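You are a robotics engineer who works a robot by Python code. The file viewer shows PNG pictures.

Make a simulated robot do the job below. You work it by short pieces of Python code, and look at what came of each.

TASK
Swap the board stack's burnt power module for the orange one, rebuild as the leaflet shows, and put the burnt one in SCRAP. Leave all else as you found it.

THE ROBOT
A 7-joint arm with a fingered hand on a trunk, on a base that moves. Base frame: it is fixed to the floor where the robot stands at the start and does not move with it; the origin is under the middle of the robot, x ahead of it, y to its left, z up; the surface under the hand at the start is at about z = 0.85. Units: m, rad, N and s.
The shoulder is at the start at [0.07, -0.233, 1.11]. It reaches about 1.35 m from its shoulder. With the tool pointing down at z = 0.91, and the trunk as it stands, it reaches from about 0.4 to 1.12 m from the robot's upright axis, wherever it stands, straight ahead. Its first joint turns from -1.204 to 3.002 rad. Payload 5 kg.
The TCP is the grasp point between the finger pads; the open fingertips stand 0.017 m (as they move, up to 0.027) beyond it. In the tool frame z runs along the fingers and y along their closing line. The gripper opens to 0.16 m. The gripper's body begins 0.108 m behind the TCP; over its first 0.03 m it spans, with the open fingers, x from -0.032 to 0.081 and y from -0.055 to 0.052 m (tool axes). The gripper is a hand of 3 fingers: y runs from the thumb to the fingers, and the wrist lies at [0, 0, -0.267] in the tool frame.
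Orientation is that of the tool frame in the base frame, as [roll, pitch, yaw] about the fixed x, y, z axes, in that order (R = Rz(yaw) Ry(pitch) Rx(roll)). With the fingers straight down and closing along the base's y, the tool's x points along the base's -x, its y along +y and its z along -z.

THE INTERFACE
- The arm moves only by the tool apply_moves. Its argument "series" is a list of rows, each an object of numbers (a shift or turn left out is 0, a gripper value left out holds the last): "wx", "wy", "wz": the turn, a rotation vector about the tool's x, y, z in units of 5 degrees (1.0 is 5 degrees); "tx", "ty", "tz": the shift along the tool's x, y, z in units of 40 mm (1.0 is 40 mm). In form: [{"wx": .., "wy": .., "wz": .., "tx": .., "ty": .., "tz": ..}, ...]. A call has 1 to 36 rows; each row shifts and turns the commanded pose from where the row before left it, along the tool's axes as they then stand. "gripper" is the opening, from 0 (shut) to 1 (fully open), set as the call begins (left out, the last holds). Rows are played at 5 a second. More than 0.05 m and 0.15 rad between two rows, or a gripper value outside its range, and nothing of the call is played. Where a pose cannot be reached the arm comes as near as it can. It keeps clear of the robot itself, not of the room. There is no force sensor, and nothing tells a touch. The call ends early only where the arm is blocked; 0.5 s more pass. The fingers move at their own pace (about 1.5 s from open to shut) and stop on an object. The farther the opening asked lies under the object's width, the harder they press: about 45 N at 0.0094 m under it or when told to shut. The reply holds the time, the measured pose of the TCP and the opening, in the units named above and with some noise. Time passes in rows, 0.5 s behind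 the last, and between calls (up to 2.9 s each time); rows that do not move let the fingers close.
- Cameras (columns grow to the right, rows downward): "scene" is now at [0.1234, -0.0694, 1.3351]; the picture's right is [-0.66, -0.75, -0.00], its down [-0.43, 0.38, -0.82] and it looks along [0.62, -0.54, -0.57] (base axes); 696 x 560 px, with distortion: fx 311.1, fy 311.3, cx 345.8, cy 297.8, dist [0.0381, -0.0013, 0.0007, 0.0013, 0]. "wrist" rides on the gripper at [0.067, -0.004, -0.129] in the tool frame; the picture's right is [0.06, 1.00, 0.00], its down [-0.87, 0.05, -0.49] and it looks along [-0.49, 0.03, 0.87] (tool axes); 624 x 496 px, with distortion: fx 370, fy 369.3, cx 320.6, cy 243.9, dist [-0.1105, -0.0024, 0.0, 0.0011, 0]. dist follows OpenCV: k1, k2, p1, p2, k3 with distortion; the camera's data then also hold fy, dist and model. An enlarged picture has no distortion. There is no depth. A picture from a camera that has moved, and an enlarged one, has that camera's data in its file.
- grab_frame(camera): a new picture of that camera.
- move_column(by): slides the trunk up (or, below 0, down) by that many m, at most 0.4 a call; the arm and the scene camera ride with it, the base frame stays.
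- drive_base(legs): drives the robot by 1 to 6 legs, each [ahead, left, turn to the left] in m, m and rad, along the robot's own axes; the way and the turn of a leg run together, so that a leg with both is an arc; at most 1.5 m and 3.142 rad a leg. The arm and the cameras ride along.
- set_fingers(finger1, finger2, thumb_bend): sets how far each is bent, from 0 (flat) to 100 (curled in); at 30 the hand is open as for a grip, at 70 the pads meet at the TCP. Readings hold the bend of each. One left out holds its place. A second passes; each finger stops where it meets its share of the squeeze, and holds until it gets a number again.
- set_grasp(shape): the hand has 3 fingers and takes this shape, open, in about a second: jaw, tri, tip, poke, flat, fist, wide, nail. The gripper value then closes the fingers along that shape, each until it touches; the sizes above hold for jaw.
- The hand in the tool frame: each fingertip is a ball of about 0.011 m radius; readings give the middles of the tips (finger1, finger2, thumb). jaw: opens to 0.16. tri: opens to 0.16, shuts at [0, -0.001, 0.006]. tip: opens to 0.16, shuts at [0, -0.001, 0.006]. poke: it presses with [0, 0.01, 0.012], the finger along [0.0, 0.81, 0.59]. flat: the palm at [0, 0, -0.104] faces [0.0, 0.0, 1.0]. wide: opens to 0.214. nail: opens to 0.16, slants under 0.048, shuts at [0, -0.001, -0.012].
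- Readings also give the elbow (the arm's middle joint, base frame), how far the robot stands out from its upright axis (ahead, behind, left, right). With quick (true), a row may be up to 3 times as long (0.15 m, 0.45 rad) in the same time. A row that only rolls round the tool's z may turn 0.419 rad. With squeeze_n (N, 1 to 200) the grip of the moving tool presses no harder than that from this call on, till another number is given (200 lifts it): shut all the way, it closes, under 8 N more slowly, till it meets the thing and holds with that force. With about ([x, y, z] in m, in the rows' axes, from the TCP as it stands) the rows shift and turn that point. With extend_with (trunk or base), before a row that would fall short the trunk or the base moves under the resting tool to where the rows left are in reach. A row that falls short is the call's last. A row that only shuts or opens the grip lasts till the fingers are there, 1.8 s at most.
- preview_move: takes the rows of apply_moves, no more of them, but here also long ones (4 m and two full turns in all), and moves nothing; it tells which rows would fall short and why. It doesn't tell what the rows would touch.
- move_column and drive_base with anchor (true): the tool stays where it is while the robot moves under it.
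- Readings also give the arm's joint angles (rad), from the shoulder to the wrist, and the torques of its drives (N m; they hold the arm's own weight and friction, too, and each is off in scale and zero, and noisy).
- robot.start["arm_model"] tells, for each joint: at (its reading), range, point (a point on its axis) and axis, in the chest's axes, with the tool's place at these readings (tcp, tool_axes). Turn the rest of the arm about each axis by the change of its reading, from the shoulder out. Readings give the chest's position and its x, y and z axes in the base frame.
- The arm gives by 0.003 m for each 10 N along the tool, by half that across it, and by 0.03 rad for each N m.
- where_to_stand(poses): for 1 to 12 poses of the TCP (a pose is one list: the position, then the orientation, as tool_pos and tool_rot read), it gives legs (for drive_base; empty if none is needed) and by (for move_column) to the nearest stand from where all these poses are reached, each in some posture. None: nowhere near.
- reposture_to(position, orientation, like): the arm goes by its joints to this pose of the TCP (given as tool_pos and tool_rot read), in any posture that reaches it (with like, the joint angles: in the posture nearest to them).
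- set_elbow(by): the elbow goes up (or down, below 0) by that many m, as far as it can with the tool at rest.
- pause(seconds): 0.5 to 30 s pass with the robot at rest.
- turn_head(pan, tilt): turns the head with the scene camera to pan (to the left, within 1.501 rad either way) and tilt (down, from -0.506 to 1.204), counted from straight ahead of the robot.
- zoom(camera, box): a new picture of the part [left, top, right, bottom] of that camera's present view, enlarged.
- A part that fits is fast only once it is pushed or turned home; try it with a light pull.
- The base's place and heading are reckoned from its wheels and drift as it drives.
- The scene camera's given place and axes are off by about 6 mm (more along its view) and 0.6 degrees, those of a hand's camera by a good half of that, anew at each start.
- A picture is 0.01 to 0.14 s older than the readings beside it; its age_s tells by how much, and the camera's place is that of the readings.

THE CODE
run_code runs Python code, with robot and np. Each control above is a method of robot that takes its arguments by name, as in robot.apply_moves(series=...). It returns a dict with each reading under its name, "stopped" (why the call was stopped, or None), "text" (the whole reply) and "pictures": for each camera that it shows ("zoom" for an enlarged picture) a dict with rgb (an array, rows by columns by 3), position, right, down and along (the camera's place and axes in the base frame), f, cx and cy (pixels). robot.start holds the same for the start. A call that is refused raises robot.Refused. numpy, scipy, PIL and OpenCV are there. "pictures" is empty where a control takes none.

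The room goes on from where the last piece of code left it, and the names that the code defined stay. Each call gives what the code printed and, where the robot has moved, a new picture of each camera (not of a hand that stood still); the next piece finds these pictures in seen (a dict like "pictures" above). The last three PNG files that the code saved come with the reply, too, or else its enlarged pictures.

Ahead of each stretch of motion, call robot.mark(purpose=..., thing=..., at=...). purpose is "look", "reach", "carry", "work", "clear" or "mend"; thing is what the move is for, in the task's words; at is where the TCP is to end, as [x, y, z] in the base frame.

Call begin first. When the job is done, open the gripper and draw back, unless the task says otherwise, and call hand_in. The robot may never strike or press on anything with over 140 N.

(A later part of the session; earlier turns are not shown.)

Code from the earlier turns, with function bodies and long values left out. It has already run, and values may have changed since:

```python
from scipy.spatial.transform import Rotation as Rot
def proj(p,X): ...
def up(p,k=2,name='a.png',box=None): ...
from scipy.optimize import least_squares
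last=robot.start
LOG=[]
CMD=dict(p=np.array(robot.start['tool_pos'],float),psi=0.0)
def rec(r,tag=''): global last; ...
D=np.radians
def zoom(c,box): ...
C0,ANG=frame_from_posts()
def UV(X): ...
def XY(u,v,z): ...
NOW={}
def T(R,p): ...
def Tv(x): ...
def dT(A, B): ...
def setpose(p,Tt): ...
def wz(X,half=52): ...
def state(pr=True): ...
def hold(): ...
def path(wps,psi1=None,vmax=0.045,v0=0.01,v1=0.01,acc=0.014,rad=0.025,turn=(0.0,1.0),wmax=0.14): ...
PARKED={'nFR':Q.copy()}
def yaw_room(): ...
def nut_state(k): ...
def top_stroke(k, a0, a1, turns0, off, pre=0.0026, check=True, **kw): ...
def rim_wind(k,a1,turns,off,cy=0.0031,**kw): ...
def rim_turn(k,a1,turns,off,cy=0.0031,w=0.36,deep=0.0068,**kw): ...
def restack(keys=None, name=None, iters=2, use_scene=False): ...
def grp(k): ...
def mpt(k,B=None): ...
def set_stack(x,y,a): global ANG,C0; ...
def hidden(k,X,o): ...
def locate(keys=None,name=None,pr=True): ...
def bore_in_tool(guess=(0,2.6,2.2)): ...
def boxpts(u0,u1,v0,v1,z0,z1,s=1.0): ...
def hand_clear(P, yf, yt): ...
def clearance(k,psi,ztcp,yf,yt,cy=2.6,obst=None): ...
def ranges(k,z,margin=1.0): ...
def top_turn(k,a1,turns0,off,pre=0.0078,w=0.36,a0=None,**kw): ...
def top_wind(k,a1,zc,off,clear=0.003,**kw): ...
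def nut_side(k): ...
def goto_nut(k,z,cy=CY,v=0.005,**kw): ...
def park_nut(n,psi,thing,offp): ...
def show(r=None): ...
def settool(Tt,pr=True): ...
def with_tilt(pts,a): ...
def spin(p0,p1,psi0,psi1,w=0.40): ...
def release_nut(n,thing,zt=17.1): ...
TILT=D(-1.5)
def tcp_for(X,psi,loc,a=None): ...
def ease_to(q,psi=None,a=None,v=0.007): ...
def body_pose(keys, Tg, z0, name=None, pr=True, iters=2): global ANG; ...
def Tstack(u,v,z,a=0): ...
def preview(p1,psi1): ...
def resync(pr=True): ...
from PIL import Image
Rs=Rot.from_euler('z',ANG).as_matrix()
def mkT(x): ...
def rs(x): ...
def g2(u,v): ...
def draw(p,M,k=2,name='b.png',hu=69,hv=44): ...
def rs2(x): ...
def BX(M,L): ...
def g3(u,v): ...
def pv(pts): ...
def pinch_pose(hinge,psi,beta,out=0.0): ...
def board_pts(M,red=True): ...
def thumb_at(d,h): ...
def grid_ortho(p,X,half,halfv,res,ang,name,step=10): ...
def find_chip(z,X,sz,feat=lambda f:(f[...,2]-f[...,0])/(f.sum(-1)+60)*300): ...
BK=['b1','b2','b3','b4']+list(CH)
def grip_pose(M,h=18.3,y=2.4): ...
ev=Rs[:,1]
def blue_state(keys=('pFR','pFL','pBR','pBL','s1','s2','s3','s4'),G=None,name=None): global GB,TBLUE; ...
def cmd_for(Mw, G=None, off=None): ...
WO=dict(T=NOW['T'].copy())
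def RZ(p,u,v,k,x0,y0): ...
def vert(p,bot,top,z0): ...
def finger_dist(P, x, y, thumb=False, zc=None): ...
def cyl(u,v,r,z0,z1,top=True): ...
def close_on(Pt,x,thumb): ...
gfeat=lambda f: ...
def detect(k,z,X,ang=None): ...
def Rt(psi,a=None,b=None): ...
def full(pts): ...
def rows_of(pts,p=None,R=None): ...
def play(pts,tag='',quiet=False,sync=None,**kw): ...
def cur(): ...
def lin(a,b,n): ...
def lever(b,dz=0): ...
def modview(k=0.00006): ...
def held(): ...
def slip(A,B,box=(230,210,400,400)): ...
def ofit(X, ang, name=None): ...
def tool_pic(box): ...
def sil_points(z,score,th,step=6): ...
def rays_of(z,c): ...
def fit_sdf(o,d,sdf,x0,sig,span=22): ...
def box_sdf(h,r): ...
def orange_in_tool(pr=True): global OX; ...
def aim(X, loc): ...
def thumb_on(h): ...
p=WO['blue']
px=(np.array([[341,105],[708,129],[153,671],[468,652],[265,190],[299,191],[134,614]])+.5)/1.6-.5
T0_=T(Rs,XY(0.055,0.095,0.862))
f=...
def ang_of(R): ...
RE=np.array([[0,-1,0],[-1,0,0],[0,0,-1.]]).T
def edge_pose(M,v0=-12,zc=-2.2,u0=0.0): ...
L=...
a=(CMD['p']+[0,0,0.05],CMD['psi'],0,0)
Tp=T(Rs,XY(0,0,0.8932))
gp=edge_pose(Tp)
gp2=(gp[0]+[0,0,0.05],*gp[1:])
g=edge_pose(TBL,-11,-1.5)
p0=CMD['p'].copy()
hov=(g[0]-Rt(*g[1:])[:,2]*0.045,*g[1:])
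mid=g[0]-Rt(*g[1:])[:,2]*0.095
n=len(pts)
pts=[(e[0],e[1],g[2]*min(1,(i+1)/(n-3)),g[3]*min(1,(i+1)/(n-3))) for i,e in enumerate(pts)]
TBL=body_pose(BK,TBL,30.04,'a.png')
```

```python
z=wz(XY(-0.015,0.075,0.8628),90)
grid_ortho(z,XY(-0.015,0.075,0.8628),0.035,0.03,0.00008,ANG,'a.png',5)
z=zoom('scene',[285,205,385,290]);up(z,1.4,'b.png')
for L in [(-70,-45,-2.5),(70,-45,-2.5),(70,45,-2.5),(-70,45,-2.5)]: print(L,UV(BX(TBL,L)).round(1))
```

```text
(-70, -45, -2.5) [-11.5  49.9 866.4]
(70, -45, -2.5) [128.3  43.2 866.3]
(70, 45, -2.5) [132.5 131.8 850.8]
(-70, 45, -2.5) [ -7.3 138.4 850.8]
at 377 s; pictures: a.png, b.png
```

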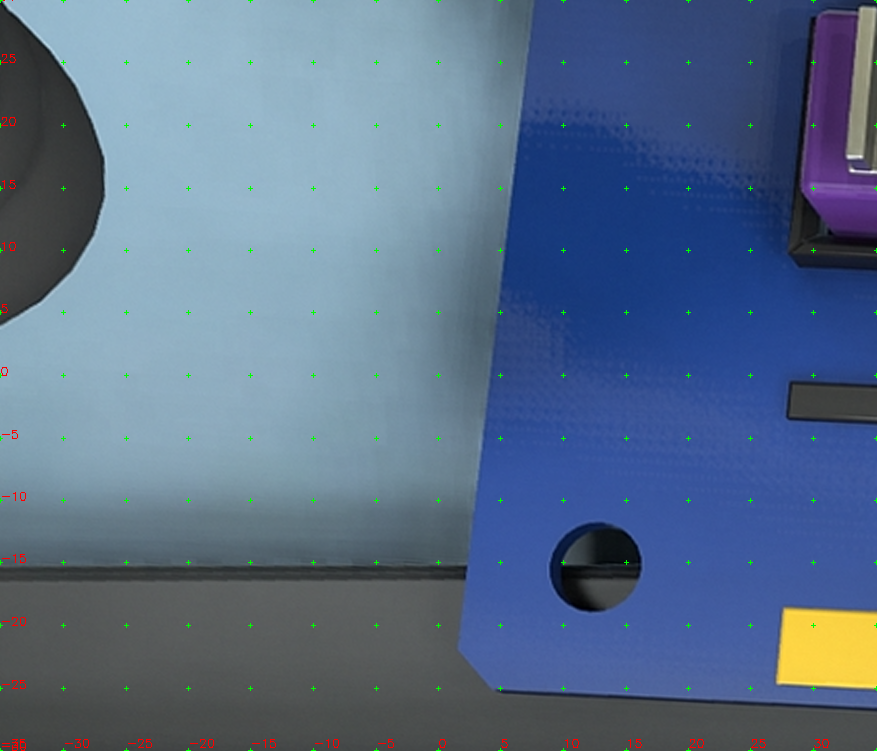

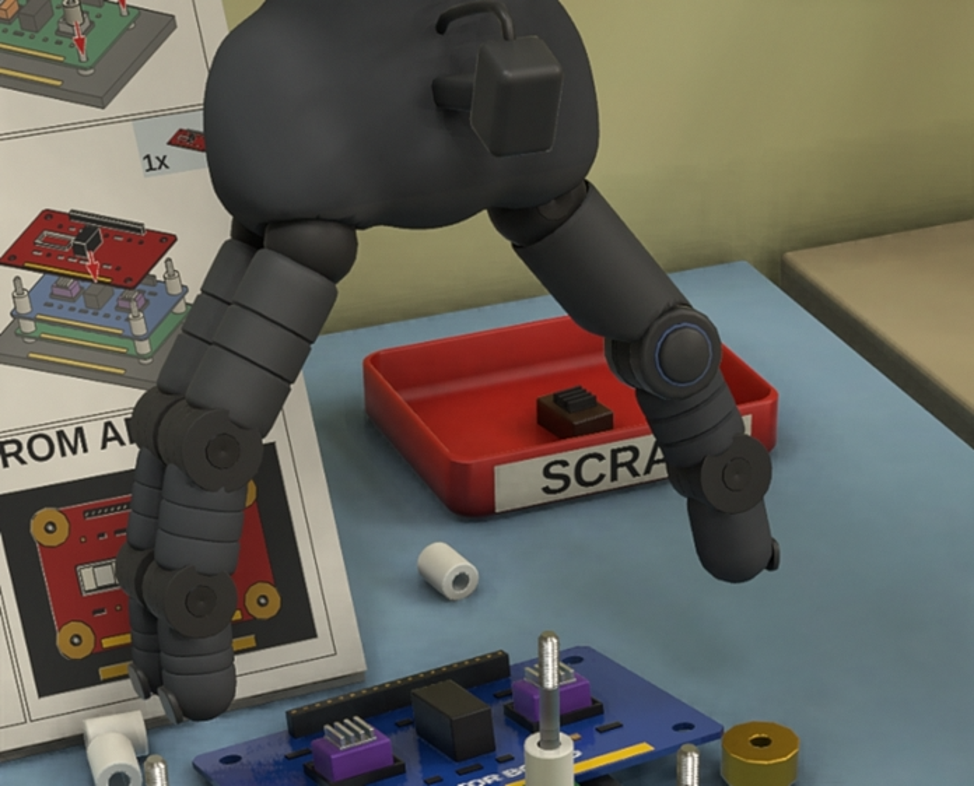

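```python
def edge_grip(M,v0=-9.4,b=D(4),h=0.0176,zt=None):
    psi=np.arctan2(M[1,0],M[0,0])+np.pi/2;R=Rt(psi,0,b)
    c=BX(M,(0,v0,-1.25));p=c-R@np.array([0,-0.0005,0.0059])
    zt=BX(M,(0,45,-2.5))[2] if zt is None else zt
    p[2]=zt+h;return (p,psi,0.0,b)
g=edge_grip(TBL);print(g[0],np.degrees(g[1:]))
q=g[0]+[0,0,0.005]+ev*0.001-NOW['off']*0.5
a=cur();b=(q,*g[1:]);a_,b_=full([a,b])
pts=[tuple(x+(y-x)*f for x,y in zip(a_,b_)) for f in (0.25,0.55,0.8,0.94,1.0)]
play(pts,'down to blue')
state()
TBL=body_pose(BK,TBL,30.04)
I=np.linalg.inv(TBL)
for t in last['fingertips']: X=NOW['p']+NOW['R']@np.array(t);print((I@np.append(X,1))[:3].round(4)*1000,UV(X).round(1))
z=wz(XY(-0.015,0.075,0.8628),110)
grid_ortho(z,XY(-0.015,0.075,0.8628),0.035,0.03,0.00008,ANG,'a.png',5)
```

```text
[ 0.7127 -0.5207  0.8684] [-11.4335   0.       4.    ]
t 377.9 cmd [ 0.7138 -0.5198  0.8733] -11.4 w 0.1537 tips [[15.0, 86.8, 6.0], [-15.2, 87.8, 5.9], [0.3, -88.9, 5.7]] j [-0.661, 2.335, 0.391, 1.772, -1.084, 0.538, 0.916]
  TCP [ 0.7135 -0.5206  0.8732] off [-0.3 -0.8 -0.1  2.6  4.  -2. ]
  board b1 b2 b3 b4 c0 c1 c2 c3 c4 c5 c6 c7 c10 c11 c12 c20 c21 c22 | uvz [ 60.28  90.89 860.86] rot deg [-9.92  0.24 -2.73] sd [0.02 0.04 0.07] [0.09 0.1  0.05] | in tool [-8.77 -0.48 11.7 ]
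[-87.3 -24.1   3.5] [-28.   71.9 868.5]
[-88.3   5.9   6.6] [-27.5 102.1 866.3]
[88.4 -9.7  4.9] [148.2  77.9 867.4]
at 378 s; pictures: scene, wrist, a.png
```

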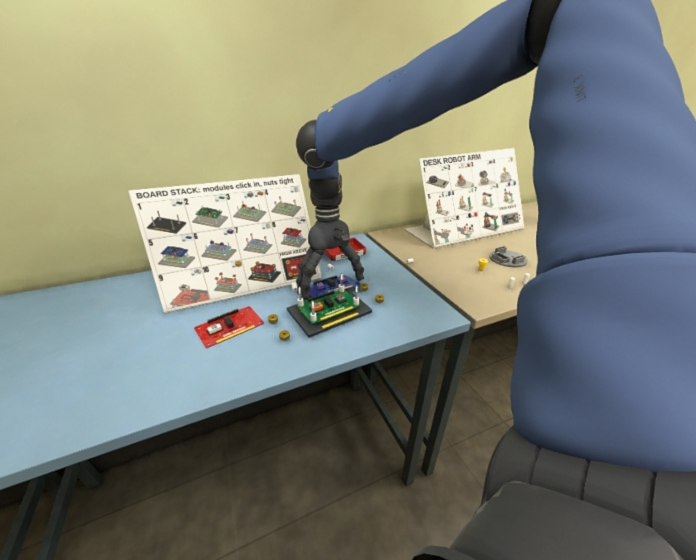

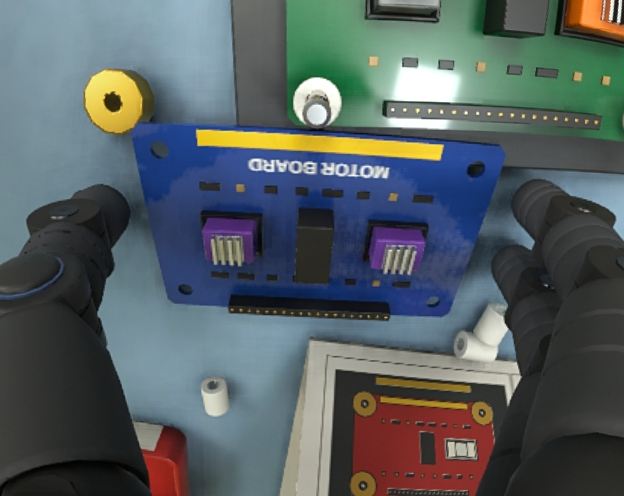

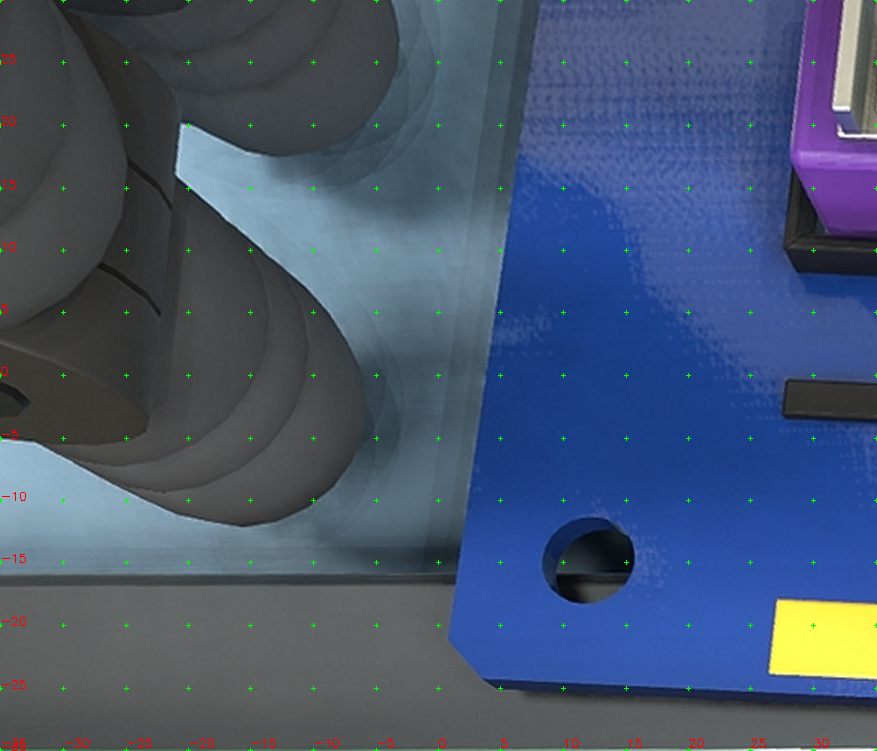

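```python
q=CMD['p']+[0,0,-0.0053]-ev*0.0012
play([(CMD['p']*0.4+q*0.6,CMD['psi']),(q,CMD['psi'])],'down',quiet=True,sync=False)
play(hold()*4,'close',gripper=0.128/0.16,squeeze_n=9)
def rep():
    global TBL,GE
    state();TBL=body_pose(BK,TBL,30.04);I=np.linalg.inv(TBL);GE=np.linalg.inv(NOW['T'])@TBL
    print('  tips in board',[((I@np.append(NOW['p']+NOW['R']@np.array(t),1))[:3]*1000).round(1).tolist() for t in last['fingertips']])
rep();GE0=GE.copy()
```

```text
t 380.1 cmd [ 0.7127 -0.5196  0.868 ] -11.4 w 0.1378 tips [[15.1, 78.4, 6.5], [-14.1, 77.7, 7.2], [0.2, -81.3, 6.0]] j [-0.665, 2.33, 0.391, 1.775, -1.077, 0.532, 0.918]
  TCP [ 0.7127 -0.52    0.8692] off [ 0.  -0.3  1.2  6.6  1.5 -3.2]
  board b1 b2 b3 b4 c0 c1 c2 c3 c4 c5 c6 c7 c10 c11 c12 c20 c21 c22 | uvz [ 59.1   91.03 860.99] rot deg [-9.37  0.25 -2.65] sd [0.02 0.04 0.07] [0.08 0.1  0.04] | in tool [-9.51  0.24  7.56]
  tips in board [[-78.2, -24.4, -0.7], [-77.4, 4.8, 1.3], [81.5, -10.1, 0.2]]
at 380 s; pictures: scene, wrist, 3917_zoom.png, 3918_zoom.png, 3919_zoom.png
```

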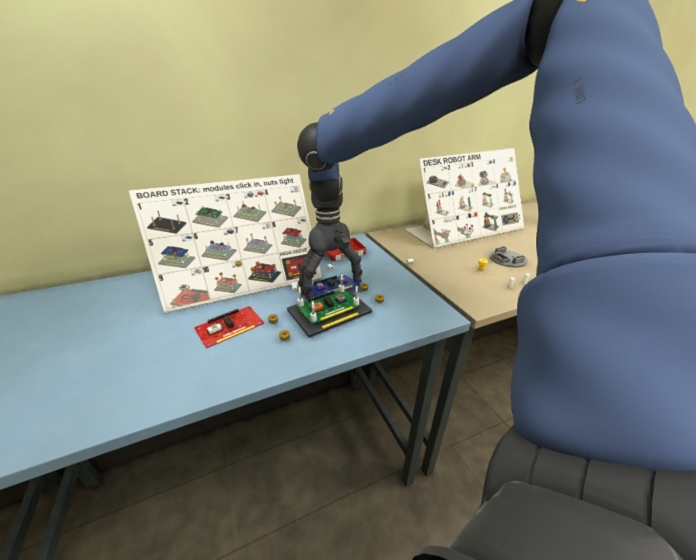

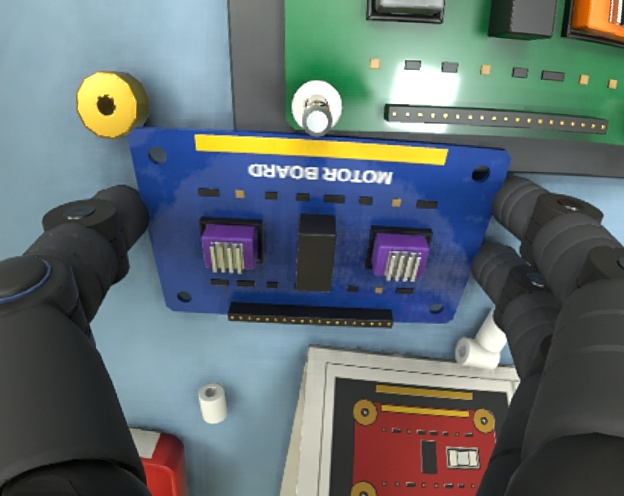

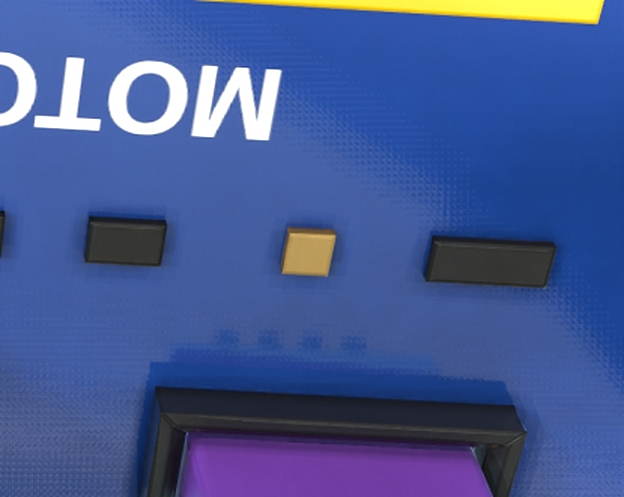

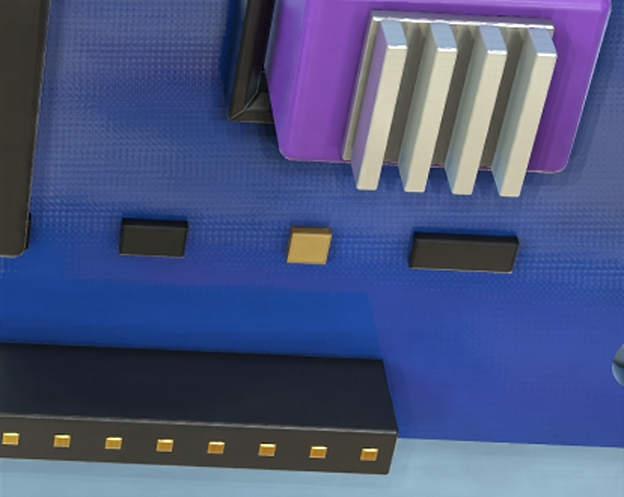

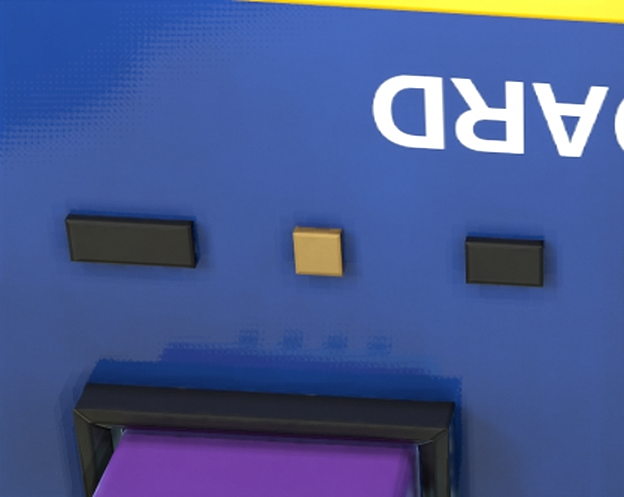

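```python
robot.mark(purpose='carry',thing='blue board',at=[float(x) for x in XY(0,-0.01,0.899)])
p0=CMD['p'].copy();ps=CMD['psi'];b0=CMD['roll']
play([(p0+ev*0.001+[0,0,0.003],ps,0,b0),(p0+ev*0.003+[0,0,0.008],ps,0,b0-D(1)),(p0+ev*0.004+[0,0,0.014],ps,0,b0-D(2))],'test lift',sync=False)
rep();d=dT(GE,GE0);print('slip',(d[:3]*1000).round(2),np.degrees(d[3:]).round(2));GE1=GE.copy()
Image.fromarray(NOW['w']['rgb']).save('a.png')
```

```text
t 381.1 cmd [ 0.7166 -0.5203  0.882 ] -11.4 w 0.1362 tips [[15.1, 78.4, 6.5], [-15.2, 75.2, 7.8], [-0.6, -79.4, 6.4]] j [-0.641, 2.328, 0.391, 1.784, -1.079, 0.513, 0.923]
  TCP [ 0.7176 -0.5218  0.8825] off [ 1.  -1.6  0.5  0.9  5.5 -0.4]
  board  | uvz [ 59.1   91.03 860.99] rot deg [-9.37  0.25 -2.65] sd [5. 5. 3.] [1.72 1.72 2.86] | in tool [-4.63  1.1  21.3 ]
  tips in board [[-77.3, -21.3, 12.2], [-74.1, 9.0, 14.7], [80.5, -6.0, 14.3]]
slip [ 4.89  0.86 13.74] [-0.37  1.84  0.14]
at 381 s; pictures: scene, wrist, a.png
```

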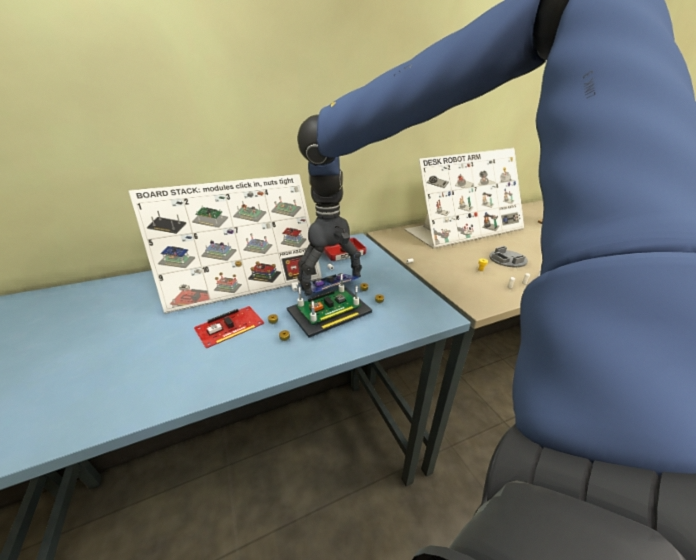

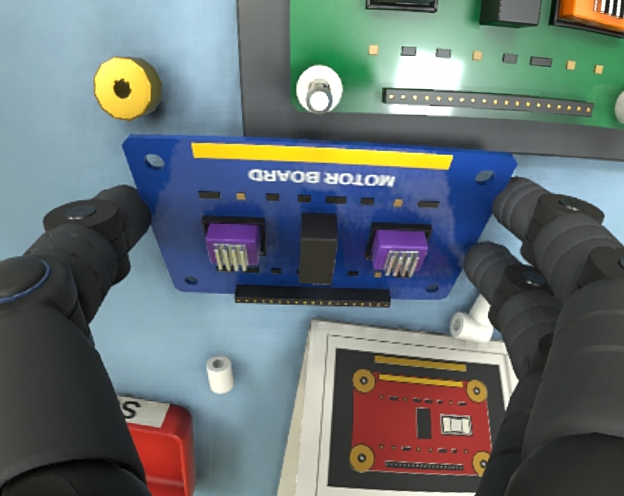

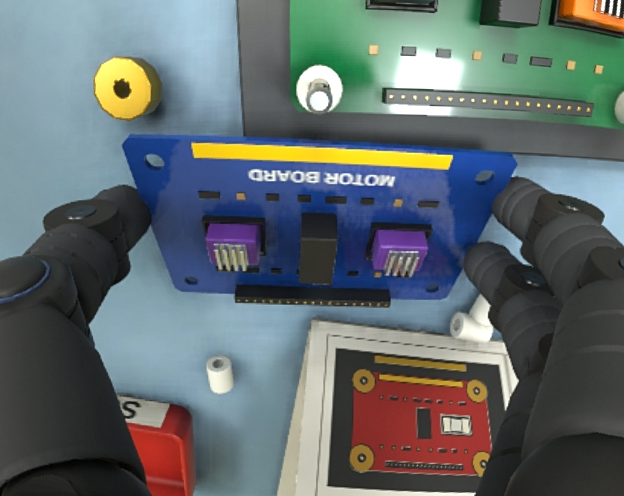

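```python
def pose_px(p,L,px,Tg):
    L=np.array(L,float)/1000;px=np.array(px,float)
    f=least_squares(lambda x:(proj(p,((Tg@Tv(x))@np.c_[L,np.ones(len(L))].T).T[:,:3])-px).ravel(),np.zeros(6),x_scale=0.001)
    return Tg@Tv(f.x)
p=setpose(NOW['w'],NOW['T'])
TBL=pose_px(p,[[60,-35,0],[-60,-35,0],[60,35,0],[-60,35,0],[45,-43.5,0],[-45,-43.5,0],[45,-37.5,0],[-45,-37.5,0]],[[154,161],[484,177],[191,280],[432,289],[191,143],[453,155],[194,157],[449,168]],TBL)
rep();d=dT(GE,GE0);print('slip',(d[:3]*1000).round(2),np.degrees(d[3:]).round(2))
for L in [(-70,-45,-2.5),(70,-45,-2.5),(70,45,-2.5),(-70,45,-2.5)]: print(L,UV(BX(TBL,L)).round(1))
z=zoom('scene',[295,250,375,315]);up(z,1.4,'b.png')
up(wz(BX(TBL,(-70,-10,0)),70),1.4,'a.png')
```

```text
TCP [ 0.7176 -0.5218  0.8825] off [ 1.  -1.6  0.5  0.9  5.5 -0.4]
  board c0 c1 c2 c3 c4 c5 c7 c10 c20 c21 c22 | uvz [ 59.6   95.44 870.66] rot deg [-20.33  -0.84  -2.26] sd [0.03 0.1  0.1 ] [0.1  0.11 0.07] | in tool [-8.66  0.81 11.46]
  tips in board [[-77.7, -23.8, -0.8], [-74.2, 5.4, 7.3], [80.2, -9.5, 0.4]]
slip [0.85 0.57 3.89] [ 0.99 12.77 -0.23]
(-70, -45, -2.5) [-12.2  54.9 882.4]
(70, -45, -2.5) [127.7  49.9 885.4]
(70, 45, -2.5) [131.4 134.2 854.2]
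(-70, 45, -2.5) [ -8.5 139.3 851.2]
at 381 s; pictures: b.png, a.png
```

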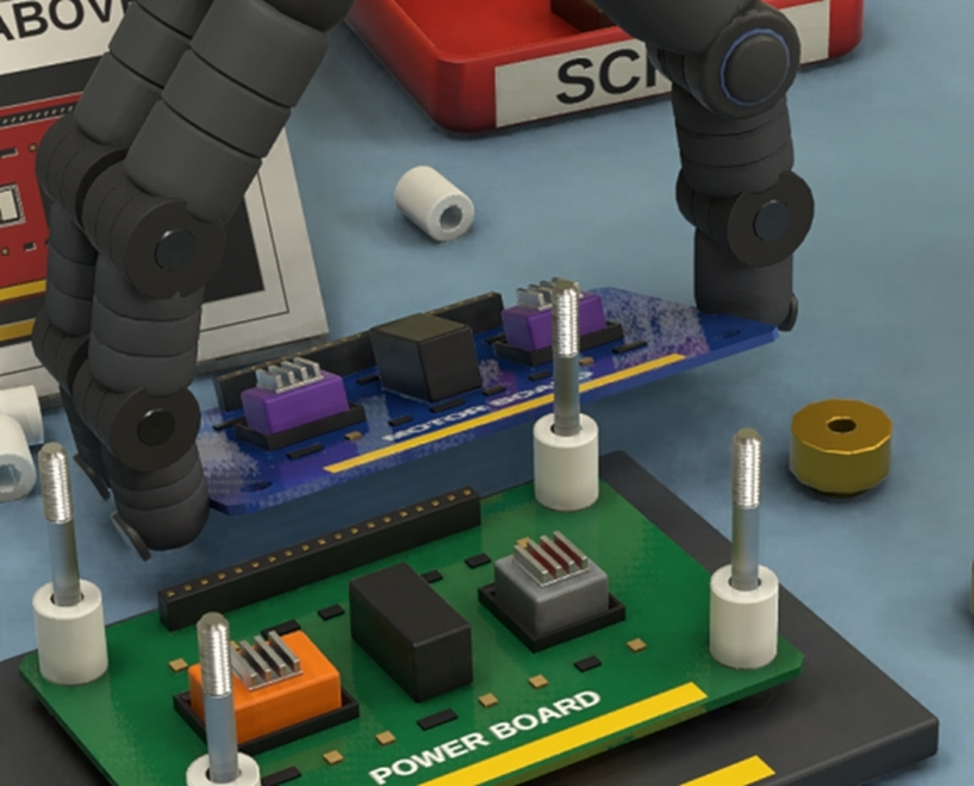

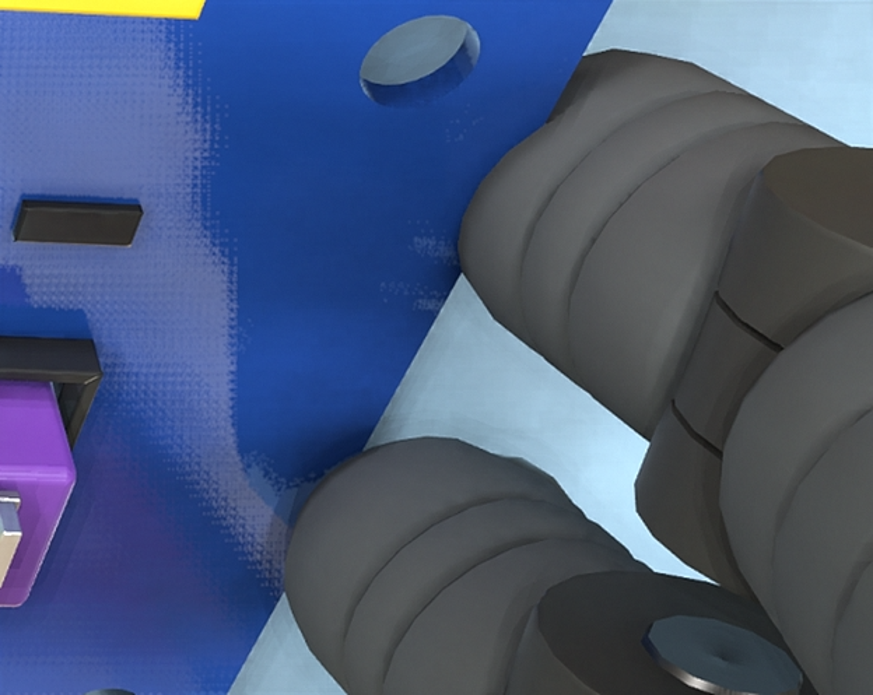

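```python
GE1=GE.copy();print(last['t'])
r=robot.pause(seconds=1.5);rec(r,'pause');show(r)
rep();d=dT(GE,GE1);print('slip',(d[:3]*1000).round(2),np.degrees(d[3:]).round(2))
Image.fromarray(NOW['w']['rgb']).save('a.png')
```

```text
381.1
t 382.6 cmd [ 0.7166 -0.5203  0.882 ] -11.4 w 0.1252 tips [[14.8, 74.2, 6.9], [-14.9, 73.7, 6.7], [0.5, -75.6, 4.8]] j [-0.641, 2.328, 0.391, 1.784, -1.08, 0.513, 0.923]
  TCP [ 0.7176 -0.522   0.8825] off [ 1.  -1.7  0.6 -0.5  6.  -0.5]
  board  | uvz [ 59.6   95.44 870.66] rot deg [-20.33  -0.84  -2.26] sd [5. 5. 3.] [1.72 1.72 2.86] | in tool [-8.63  0.94 11.54]
  tips in board [[-73.4, -23.4, -1.2], [-72.6, 4.8, 8.2], [76.6, -11.1, 1.9]]
slip [0.04 0.13 0.09] [-0.08 -0.01 -0.01]
at 383 s; pictures: scene, wrist, a.png
```

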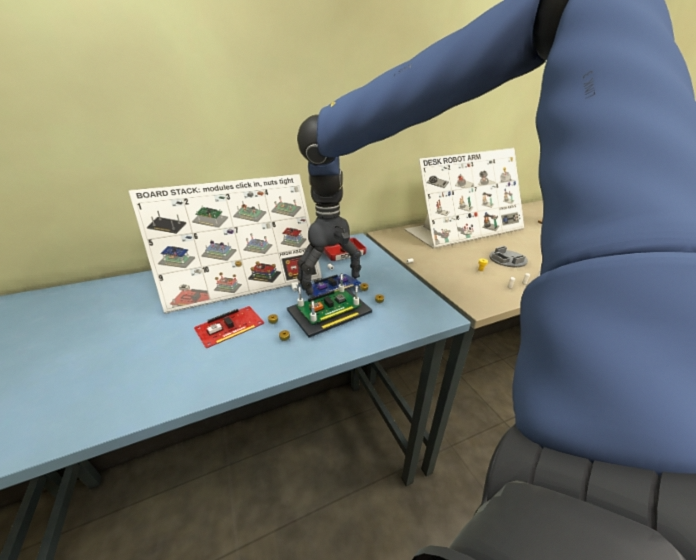

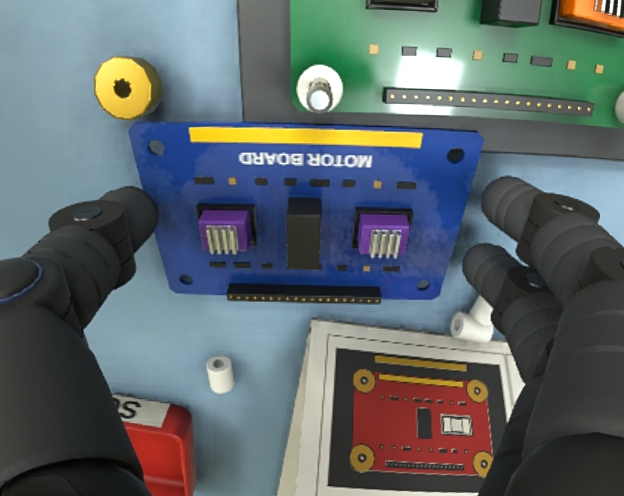

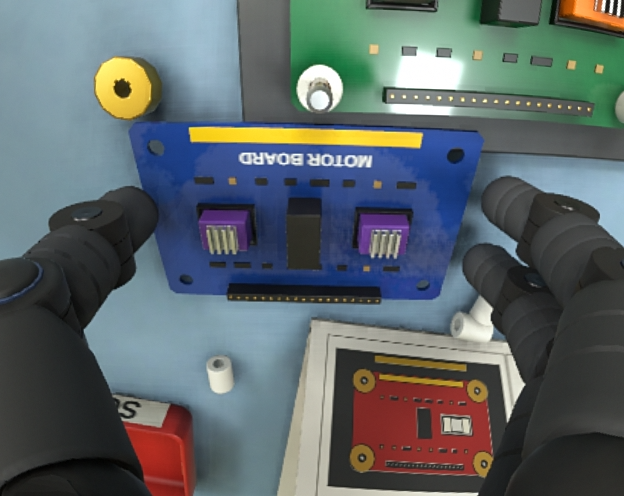

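```python
p=setpose(NOW['w'],NOW['T'])
TBL=pose_px(p,[[60,-35,0],[-60,-35,0],[60,35,0],[-60,35,0],[45,-43.5,0],[-45,-43.5,0],[45,-37.5,0],[-45,-37.5,0]],[[155,147],[456,157],[186,279],[423,285],[189,127],[422,134],[191,141],[420,147]],TBL)
rep()
for L in [(-70,-45,-2.5),(70,-45,-2.5),(70,45,-2.5),(-70,45,-2.5)]: print(L,UV(BX(TBL,L)).round(1))
print(LOG[-1].keys())
for i,e in enumerate(LOG):
    print(i,e.get('t'),e.get('tag'),np.round(e.get('w',e.get('grip_width',0)),4) if not isinstance(e.get('w'),dict) else '',end=' | ')
Image.fromarray(NOW['w']['rgb']).save('a.png')
```

```text
TCP [ 0.7176 -0.522   0.8825] off [ 1.  -1.7  0.6 -0.5  6.  -0.5]
  board b1 b2 b3 b4 c0 c1 c2 c3 c4 c5 c6 c7 c10 c11 c12 c20 c21 c22 | uvz [ 65.34  94.6  860.73] rot deg [-8.73  0.01 -0.66] sd [0.02 0.05 0.07] [0.09 0.1  0.05] | in tool [-8.47 -4.82 21.49]
  tips in board [[-79.8, -21.9, 12.3], [-78.2, 7.6, 15.8], [70.4, -13.3, 15.3]]
(-70, -45, -2.5) [ -5.2  50.6 865. ]
(70, -45, -2.5) [134.8  48.9 865.1]
(70, 45, -2.5) [135.9 137.9 851.5]
(-70, 45, -2.5) [ -4.1 139.5 851.4]
dict_keys(['tag', 'cmd', 'r', 'cam', 'wcam'])
0 None  0 | 1 None in1 0 | 2 None in2 0 | 3 None in3 0 | 4 None down 0 | 5 None close 0 | 6 None loosen 0 | 7 None turn1 0 | 8 None back1 0 | 9 None back2 0 | 10 None turn2 0 | 11 None back 0 | 12 None turn3a 0 | 13 None turn3b 0 | 14 None back 0 | 15 None turn4a 0 | 16 None park 0 | 17 None tonut 0 | 18 None  0 | 19 None tonut2 0 | 20 None down 0 | 21 None set 0 | 22 None close 0 | 23 None carry 0 | 24 None carry 0 | 25 None setdown 0 | 26 None open 0 | 27 None toBR 0 | 28 None hover 0 | 29 None br1 0 | 30 None lift 0 | 31 None pBRtop 0 | 32 None pBRtop 0 | 33 None pBRtop 0 | 34 None lift 0 | 35 None wind 0 | 36 None pBRtop 0 | 37 None pBRwind 0 | 38 None rimopen 0 | 39 None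 pBRrim 0 | 40 None rim2 0 | 41 None rim3 0 | 42 None pBRwind 0 | 43 None pBRrim 0 | 44 None pBRwind 0 | 45 None pBRrim 0 | 46 None deep 0 | 47 None wind 0 | 48 None set 0 | 49 None close 0 | 50 None hiturn 0 | 51 None deep 0 | 52 None set 0 | 53 None close 0 | 54 None try 0 | 55 None park 0 | 56 None open 0 | 57 None toFL 0 | 58 None pFLtop 0 | 59 None pFLwind 0 | 60 None pFLtop 0 | 61 None pFLwind 0 | 62 None pFLtop 0 | 63 None lift 0 | 64 None wind 0 | 65 None pFLdeep 0 | 66 None close 0 | 67 None last 0 | 68 None wind 0 | 69 None set 0 | 70 None close 0 | 71 None last 0 | 72 None park 0 | 73 None set 0 | 74 None open 0 | 75 None toBL 0 | 76 None pBLtop 0 | 77 None pBLwind 0 | 78 None pBLtop 0 | 79 None pBLwind 0 | 80 None pBLtop 0 | 81 None pBLwind 0 | 82 None pBLtop 0 | 83 None lift 0 | 84 None open 0 | 85 None deep 0 | 86 None set 0 | 87 None close 0 | 88 None last 0 | 89 None last 0 | 90 None park 0 | 91 None set 0 | 92 None open 0 | 93 None toRed 0 | 94 None down 0 | 95 None set 0 | 96 None close 0 | 97 None lift 0 | 98 None carry 0 | 99 None carry 0 | 100 None open 0 | 101 None toSp 0 | 102 None red: round the top edge 0 | 103 None red: push upright 0 | 104 None red: pinch 0 | 105 None red: carry upright 0 | 106 None red: stand 0 | 107 None red: lean 0 | 108 None red: fingers away 0 | 109 None red: lower 1 0 | 110 None red: fingers away 0 | 111 None red: lower flat 0 | 112 None red: clear 0 | 113 None blue: approach 0 | 114 None blue: down 0 | 115 None blue: close 0 | 116 None blue: lift 1 0 | 117 None blue: lift 2 0 | 118 None blue: carry 0 | 119 None to burnt 0 | 120 None nail 0 | 121 None nail narrow 0 | 122 None jaw 0 | 123 None burnt: over 0 | 124 None burnt: down 0 | 125 None burnt: touch 0 | 126 None burnt: ease 0 | 127 None burnt: close 0 | 128 None burnt: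 pull 0 | 129 None burnt: lever 1 0 | 130 None burnt: lever 2 0 | 131 None burnt: lift 0 | 132 None burnt: regrip 0 | 133 None burnt: close 30 0 | 134 None burnt: lever 3 0 | 135 None burnt: lift 2 0 | 136 None burnt: up 0 | 137 None burnt: brace 0 | 138 None burnt: brace down 0 | 139 None burnt: push 0 | 140 None thumb push 0 | 141 None burnt: release 0 | 142 None burnt: regrip 0 | 143 None burnt: touch 0 | 144 None burnt: close 5 0 | 145 None burnt: lift 0 | 146 None burnt: up 0 | 147 None burnt: to scrap 0 | 148 None burnt: down 0 | 149 None burnt: let go 0 | 150 None to orange 0 | 151 None orange: down 0 | 152 None orange: touch 0 | 153 None orange: close 0 | 154 None orange: lift 0 | 155 None orange: carry 0 | 156 None orange: lower 0 | 157 None orange: seat 0 | 158 None orange: seat 2 0 | 159 None orange: let go 0 | 160 None orange: thumb over 0 | 161 None orange: press 0 | 162 None orange: off 0 | 163 None orange: regrip 0 | 164 None orange: touch 0 | 165 None orange: close 0 | 166 None orange: pull 0 | 167 None orange: twist 0 | 168 None orange: let go 2 0 | 169 None rise 0 | 170 None to blue 0 | 171 None down to blue 0 | 172 None down 0 | 173 None close 0 | 174 None test lift 0 | 175 None pause 0 |
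at 383 s; pictures: a.png
```

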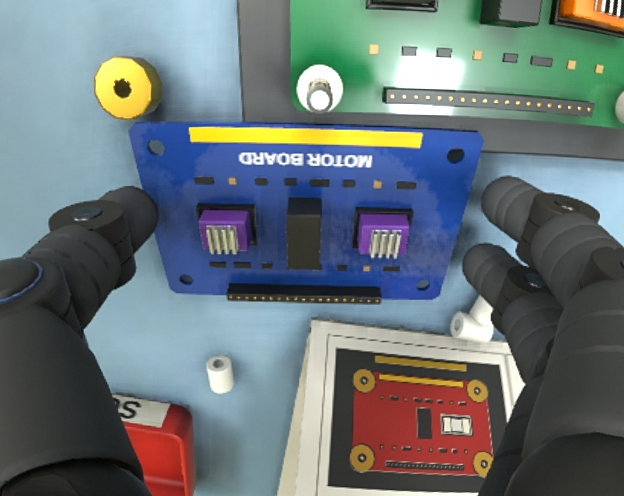

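```python
for i in list(range(93,102))+list(range(113,120))+list(range(143,160)):
    e=LOG[i];r=e['r'];print(i,e['tag'],r['t'],'z%.4f'%r['tool_pos'][2],np.round(r['tool_pos'][:2],3),'w',r['grip_width'],(np.array(r['fingertips'])*1000).round(1).tolist(),r['bend'])
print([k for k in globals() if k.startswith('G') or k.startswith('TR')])
```

```text
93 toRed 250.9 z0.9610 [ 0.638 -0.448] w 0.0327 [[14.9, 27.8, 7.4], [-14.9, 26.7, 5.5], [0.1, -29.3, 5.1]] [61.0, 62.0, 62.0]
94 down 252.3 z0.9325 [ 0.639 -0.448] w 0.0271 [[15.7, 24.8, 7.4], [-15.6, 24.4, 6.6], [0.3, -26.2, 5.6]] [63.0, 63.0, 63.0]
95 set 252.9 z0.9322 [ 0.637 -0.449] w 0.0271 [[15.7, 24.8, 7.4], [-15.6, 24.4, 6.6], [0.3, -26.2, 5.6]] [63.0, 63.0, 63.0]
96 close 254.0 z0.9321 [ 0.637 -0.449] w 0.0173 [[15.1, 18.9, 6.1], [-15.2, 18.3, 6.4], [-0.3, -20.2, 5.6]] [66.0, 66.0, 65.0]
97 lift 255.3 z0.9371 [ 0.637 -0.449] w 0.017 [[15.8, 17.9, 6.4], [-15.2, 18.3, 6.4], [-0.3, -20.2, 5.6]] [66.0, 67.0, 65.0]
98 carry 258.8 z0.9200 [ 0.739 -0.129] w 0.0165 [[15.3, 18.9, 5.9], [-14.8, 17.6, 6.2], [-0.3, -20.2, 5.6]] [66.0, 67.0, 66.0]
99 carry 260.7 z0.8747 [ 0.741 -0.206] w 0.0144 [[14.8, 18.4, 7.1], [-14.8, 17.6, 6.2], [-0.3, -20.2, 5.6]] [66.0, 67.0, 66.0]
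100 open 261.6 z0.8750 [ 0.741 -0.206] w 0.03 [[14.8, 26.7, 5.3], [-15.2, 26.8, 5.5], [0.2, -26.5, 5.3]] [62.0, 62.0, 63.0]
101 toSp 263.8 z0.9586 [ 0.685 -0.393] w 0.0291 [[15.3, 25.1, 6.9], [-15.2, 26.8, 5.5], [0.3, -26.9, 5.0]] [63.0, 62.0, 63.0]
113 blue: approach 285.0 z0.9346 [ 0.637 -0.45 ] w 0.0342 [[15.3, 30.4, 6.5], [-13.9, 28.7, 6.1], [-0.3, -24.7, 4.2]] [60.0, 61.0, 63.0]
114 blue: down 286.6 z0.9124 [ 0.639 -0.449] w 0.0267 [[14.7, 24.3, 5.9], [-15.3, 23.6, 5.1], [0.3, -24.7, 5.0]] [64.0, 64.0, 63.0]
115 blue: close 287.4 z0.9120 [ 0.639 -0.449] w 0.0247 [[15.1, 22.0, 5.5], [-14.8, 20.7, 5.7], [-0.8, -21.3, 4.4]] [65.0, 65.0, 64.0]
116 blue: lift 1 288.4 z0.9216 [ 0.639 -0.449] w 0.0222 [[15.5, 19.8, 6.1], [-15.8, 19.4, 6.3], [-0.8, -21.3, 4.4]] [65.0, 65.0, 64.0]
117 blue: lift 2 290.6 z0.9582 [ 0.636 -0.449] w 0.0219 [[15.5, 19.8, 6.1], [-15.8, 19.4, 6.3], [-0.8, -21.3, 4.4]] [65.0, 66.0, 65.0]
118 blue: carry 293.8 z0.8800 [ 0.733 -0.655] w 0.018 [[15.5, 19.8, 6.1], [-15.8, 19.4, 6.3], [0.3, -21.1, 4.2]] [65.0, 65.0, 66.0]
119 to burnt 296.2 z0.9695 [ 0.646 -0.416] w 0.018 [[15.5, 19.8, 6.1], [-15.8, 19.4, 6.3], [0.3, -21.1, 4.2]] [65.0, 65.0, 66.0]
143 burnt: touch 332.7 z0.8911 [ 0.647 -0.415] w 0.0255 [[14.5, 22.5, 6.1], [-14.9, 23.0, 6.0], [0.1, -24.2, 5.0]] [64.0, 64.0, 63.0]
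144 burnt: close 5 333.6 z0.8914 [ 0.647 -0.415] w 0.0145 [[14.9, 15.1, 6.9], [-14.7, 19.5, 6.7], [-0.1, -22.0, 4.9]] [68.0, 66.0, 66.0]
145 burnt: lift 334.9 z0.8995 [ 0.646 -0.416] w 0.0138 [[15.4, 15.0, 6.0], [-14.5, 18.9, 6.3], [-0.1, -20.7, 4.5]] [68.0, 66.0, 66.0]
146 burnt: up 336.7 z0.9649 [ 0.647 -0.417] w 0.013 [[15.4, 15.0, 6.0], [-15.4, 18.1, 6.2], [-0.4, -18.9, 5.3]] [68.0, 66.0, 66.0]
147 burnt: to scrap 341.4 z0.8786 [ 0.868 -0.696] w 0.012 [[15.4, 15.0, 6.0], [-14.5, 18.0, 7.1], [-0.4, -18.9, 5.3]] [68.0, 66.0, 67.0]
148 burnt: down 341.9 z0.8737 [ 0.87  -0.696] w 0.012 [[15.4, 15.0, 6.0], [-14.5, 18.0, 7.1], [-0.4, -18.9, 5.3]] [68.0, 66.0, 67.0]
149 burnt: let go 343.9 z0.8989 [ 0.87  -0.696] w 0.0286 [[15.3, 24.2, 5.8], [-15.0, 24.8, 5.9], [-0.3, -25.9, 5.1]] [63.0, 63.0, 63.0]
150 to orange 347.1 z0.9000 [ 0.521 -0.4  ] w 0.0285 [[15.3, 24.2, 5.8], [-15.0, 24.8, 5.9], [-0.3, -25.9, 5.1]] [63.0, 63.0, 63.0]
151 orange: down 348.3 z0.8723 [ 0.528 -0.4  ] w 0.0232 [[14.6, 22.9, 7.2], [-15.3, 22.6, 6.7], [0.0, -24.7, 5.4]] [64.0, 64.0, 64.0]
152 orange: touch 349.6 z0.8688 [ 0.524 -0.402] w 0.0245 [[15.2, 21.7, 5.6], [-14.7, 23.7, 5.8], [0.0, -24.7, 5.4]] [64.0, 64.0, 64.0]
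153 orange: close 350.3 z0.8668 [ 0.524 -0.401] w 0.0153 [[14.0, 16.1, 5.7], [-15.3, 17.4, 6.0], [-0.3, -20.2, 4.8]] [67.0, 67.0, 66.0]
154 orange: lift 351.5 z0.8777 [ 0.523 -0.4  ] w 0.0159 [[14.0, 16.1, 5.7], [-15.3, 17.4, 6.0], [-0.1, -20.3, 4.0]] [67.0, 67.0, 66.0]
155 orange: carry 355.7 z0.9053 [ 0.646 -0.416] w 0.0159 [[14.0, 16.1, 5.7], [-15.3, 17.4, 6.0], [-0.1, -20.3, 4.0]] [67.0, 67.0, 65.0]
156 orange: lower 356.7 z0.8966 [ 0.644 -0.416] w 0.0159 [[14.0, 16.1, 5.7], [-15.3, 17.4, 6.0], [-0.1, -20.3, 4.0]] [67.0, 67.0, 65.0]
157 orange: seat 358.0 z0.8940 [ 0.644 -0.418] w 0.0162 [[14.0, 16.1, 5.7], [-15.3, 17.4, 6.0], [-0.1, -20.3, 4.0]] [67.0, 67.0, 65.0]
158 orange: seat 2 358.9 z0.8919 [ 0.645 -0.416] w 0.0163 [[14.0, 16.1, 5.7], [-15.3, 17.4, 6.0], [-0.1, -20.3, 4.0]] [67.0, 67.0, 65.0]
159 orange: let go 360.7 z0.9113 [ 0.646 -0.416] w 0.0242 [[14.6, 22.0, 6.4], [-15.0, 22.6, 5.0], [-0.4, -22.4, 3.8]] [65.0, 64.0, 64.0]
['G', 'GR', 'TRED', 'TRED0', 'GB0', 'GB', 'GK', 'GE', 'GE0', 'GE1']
at 383 s; pictures: none, as the robot has not moved
```

```python
def block_pose(M,h=18.4,y=2.2,x=0.2,a=None):
    R=M[:3,:3]@Rt(0,TILT if a is None else a,0);return (M[:3,3]-R@(np.array([x,y,h])/1000),*ang_of(R))
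def blend(pts,a1,b1,f0=0.0,f1=1.0):
    n=len(pts);a0,b0=CMD['tilt'],CMD['roll'];out=[]
    for i,e in enumerate(pts):
        f=np.clip(((i+1)/n-f0)/(f1-f0),0,1);out.append((e[0],e[1],a0+(a1-a0)*f,b0+(b1-b0)*f))
    return out
g=block_pose(TBL);print(g[0],np.degrees(g[1:]))
hov=block_pose(TBL,h=18.4+19)
robot.mark(purpose='mend',thing='blue board',at=[float(x) for x in g[0]])
p0=CMD['p'].copy()
play([(p0+[0,0,0.012],CMD['psi']),(p0+[0,0,0.035],CMD['psi'])],'rise',quiet=True,sync=False)
top=block_pose(TBL,h=92)[0]
pts=blend(path([p0+[0,0,0.07],top,hov[0]],g[1],vmax=0.025,v0=0.015,v1=0.005,rad=0.01,turn=(0.22,0.62),wmax=0.2),g[2],g[3],0.1,0.8)
print([ (UV(e[0]).round(0).tolist(),round(np.degrees(e[1]))) for e in pts]);print(pv(pts))
```

```text
[ 0.7242 -0.5284  0.8793] [-99.3723   7.225   -0.0427]
[([59.0, 86.0, 938.0], -11), ([59.0, 86.0, 944.0], -22), ([59.0, 88.0, 949.0], -33), ([61.0, 92.0, 952.0], -45), ([63.0, 97.0, 952.0], -56), ([64.0, 101.0, 950.0], -67), ([65.0, 103.0, 946.0], -78), ([66.0, 103.0, 941.0], -90), ([66.0, 101.0, 933.0], -99), ([66.0, 99.0, 910.0], -99), ([66.0, 97.0, 898.0], -99)]
every row is in reach
at 383 s; pictures: scene, wrist
```

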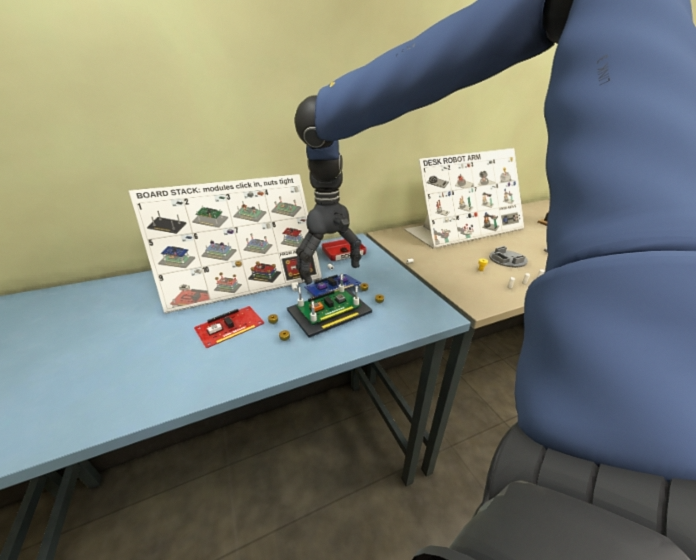

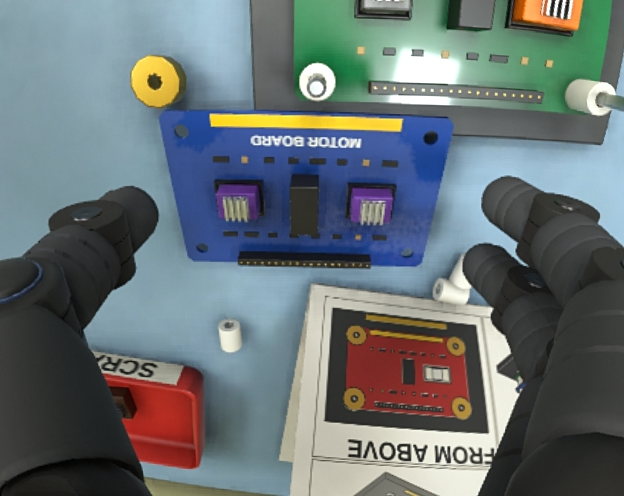

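```python
pts=blend(path([p0+[0,0,0.07],top,hov[0]],g[1],vmax=0.025,v0=0.015,v1=0.004,rad=0.01,turn=(0.12,0.66),wmax=0.135),g[2],g[3],0.1,0.8)
play(pts,'over blue block',gripper=0.031/0.16,squeeze_n=30)
rep()
up(wz(BX(TBL,(0,5,10)),110),1.5,'a.png')
```

```text
t 386.7 cmd [ 0.7265 -0.5288  0.8981] -99.4 w 0.0307 tips [[14.7, 24.5, 5.7], [-15.3, 26.1, 6.0], [0.2, -26.8, 5.9]] j [-0.726, 2.33, 0.504, 1.662, -1.246, 0.59, 2.34]
  TCP [ 0.7296 -0.5277  0.8977] off [ 3.1  1.1 -0.4  1.7  3.5 -1.7]
  board b2 b3 c0 c1 c2 c5 c6 c7 c10 c20 c21 c22 | uvz [ 64.86  96.01 859.38] rot deg [-8.65  0.15 -0.72] sd [0.04 0.03 0.11] [0.25 0.14 0.05] | in tool [-0.93  0.98 38.48]
  tips in board [[-15.7, 22.8, 33.3], [14.4, 24.4, 33.0], [-1.2, -28.5, 32.0]]
at 387 s; pictures: scene, wrist, a.png
```

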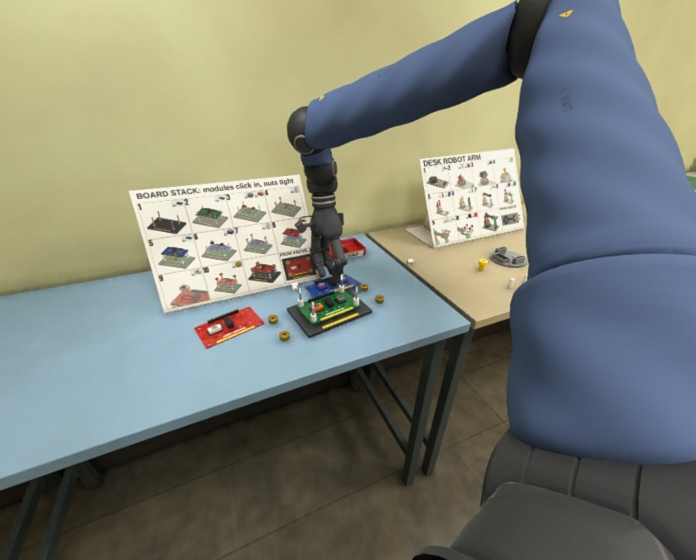

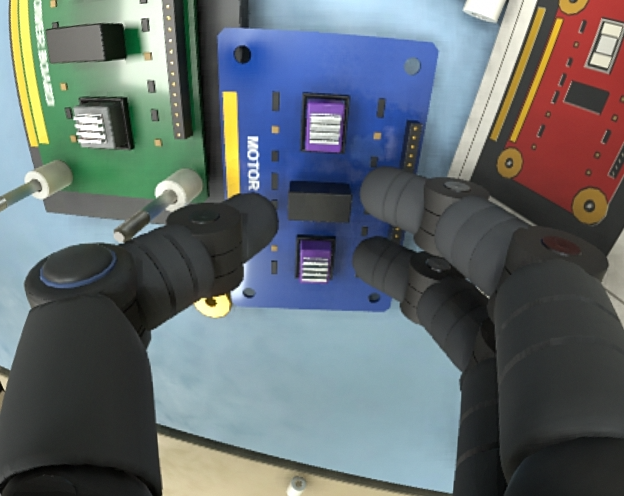

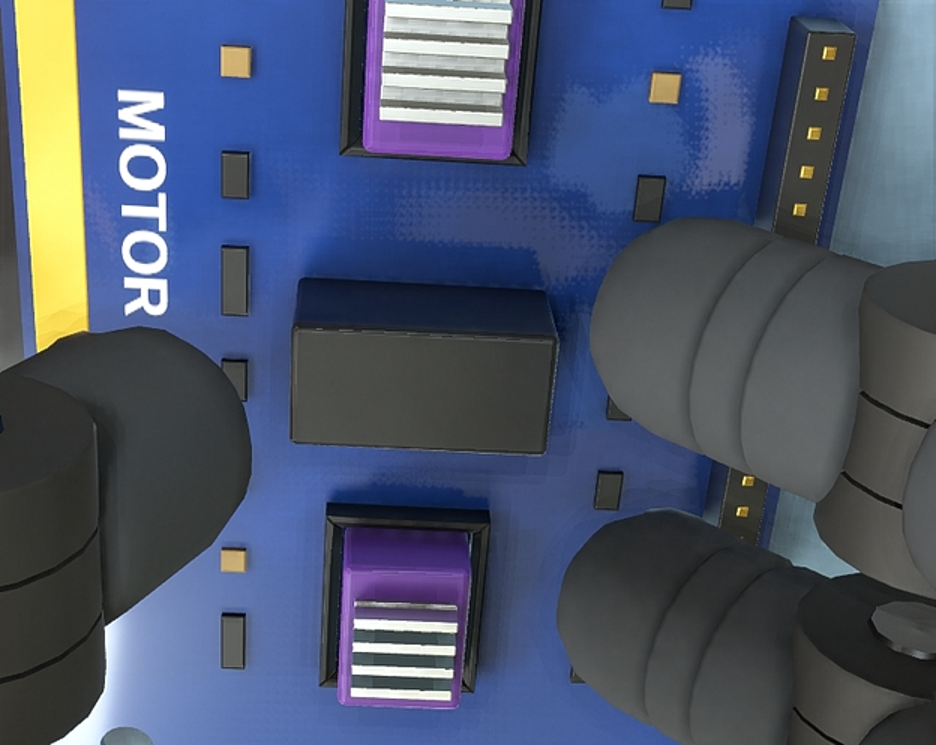

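```python
q=aim(TBL[:3,3],(0.2,2.2,20.2));g=block_pose(TBL)
play(ease_to(q,g[1],g[2],v=0.008),'around block',gripper=0.027/0.16,squeeze_n=30)
rep()
up(wz(BX(TBL,(0,5,10)),110),1.5,'a.png')
```

```text
t 388.0 cmd [ 0.7228 -0.5293  0.8801] -99.4 w 0.0258 tips [[14.9, 23.8, 5.7], [-14.8, 23.5, 6.4], [0.2, -25.4, 5.4]] j [-0.742, 2.32, 0.501, 1.672, -1.23, 0.576, 2.349]
  TCP [ 0.7244 -0.5286  0.8816] off [1.6 0.7 1.5 4.  9.2 0.4]
  board b2 b3 c0 c1 c5 c6 c20 c21 c22 | uvz [ 65.49  94.67 859.79] rot deg [-8.6   0.1  -0.68] sd [0.04 0.03 0.15] [0.45 0.15 0.06] | in tool [ 0.14  2.6  21.71]
  tips in board [[-14.7, 21.0, 16.3], [15.0, 20.7, 15.6], [-0.0, -28.2, 15.9]]
at 388 s; pictures: scene, wrist, a.png
```

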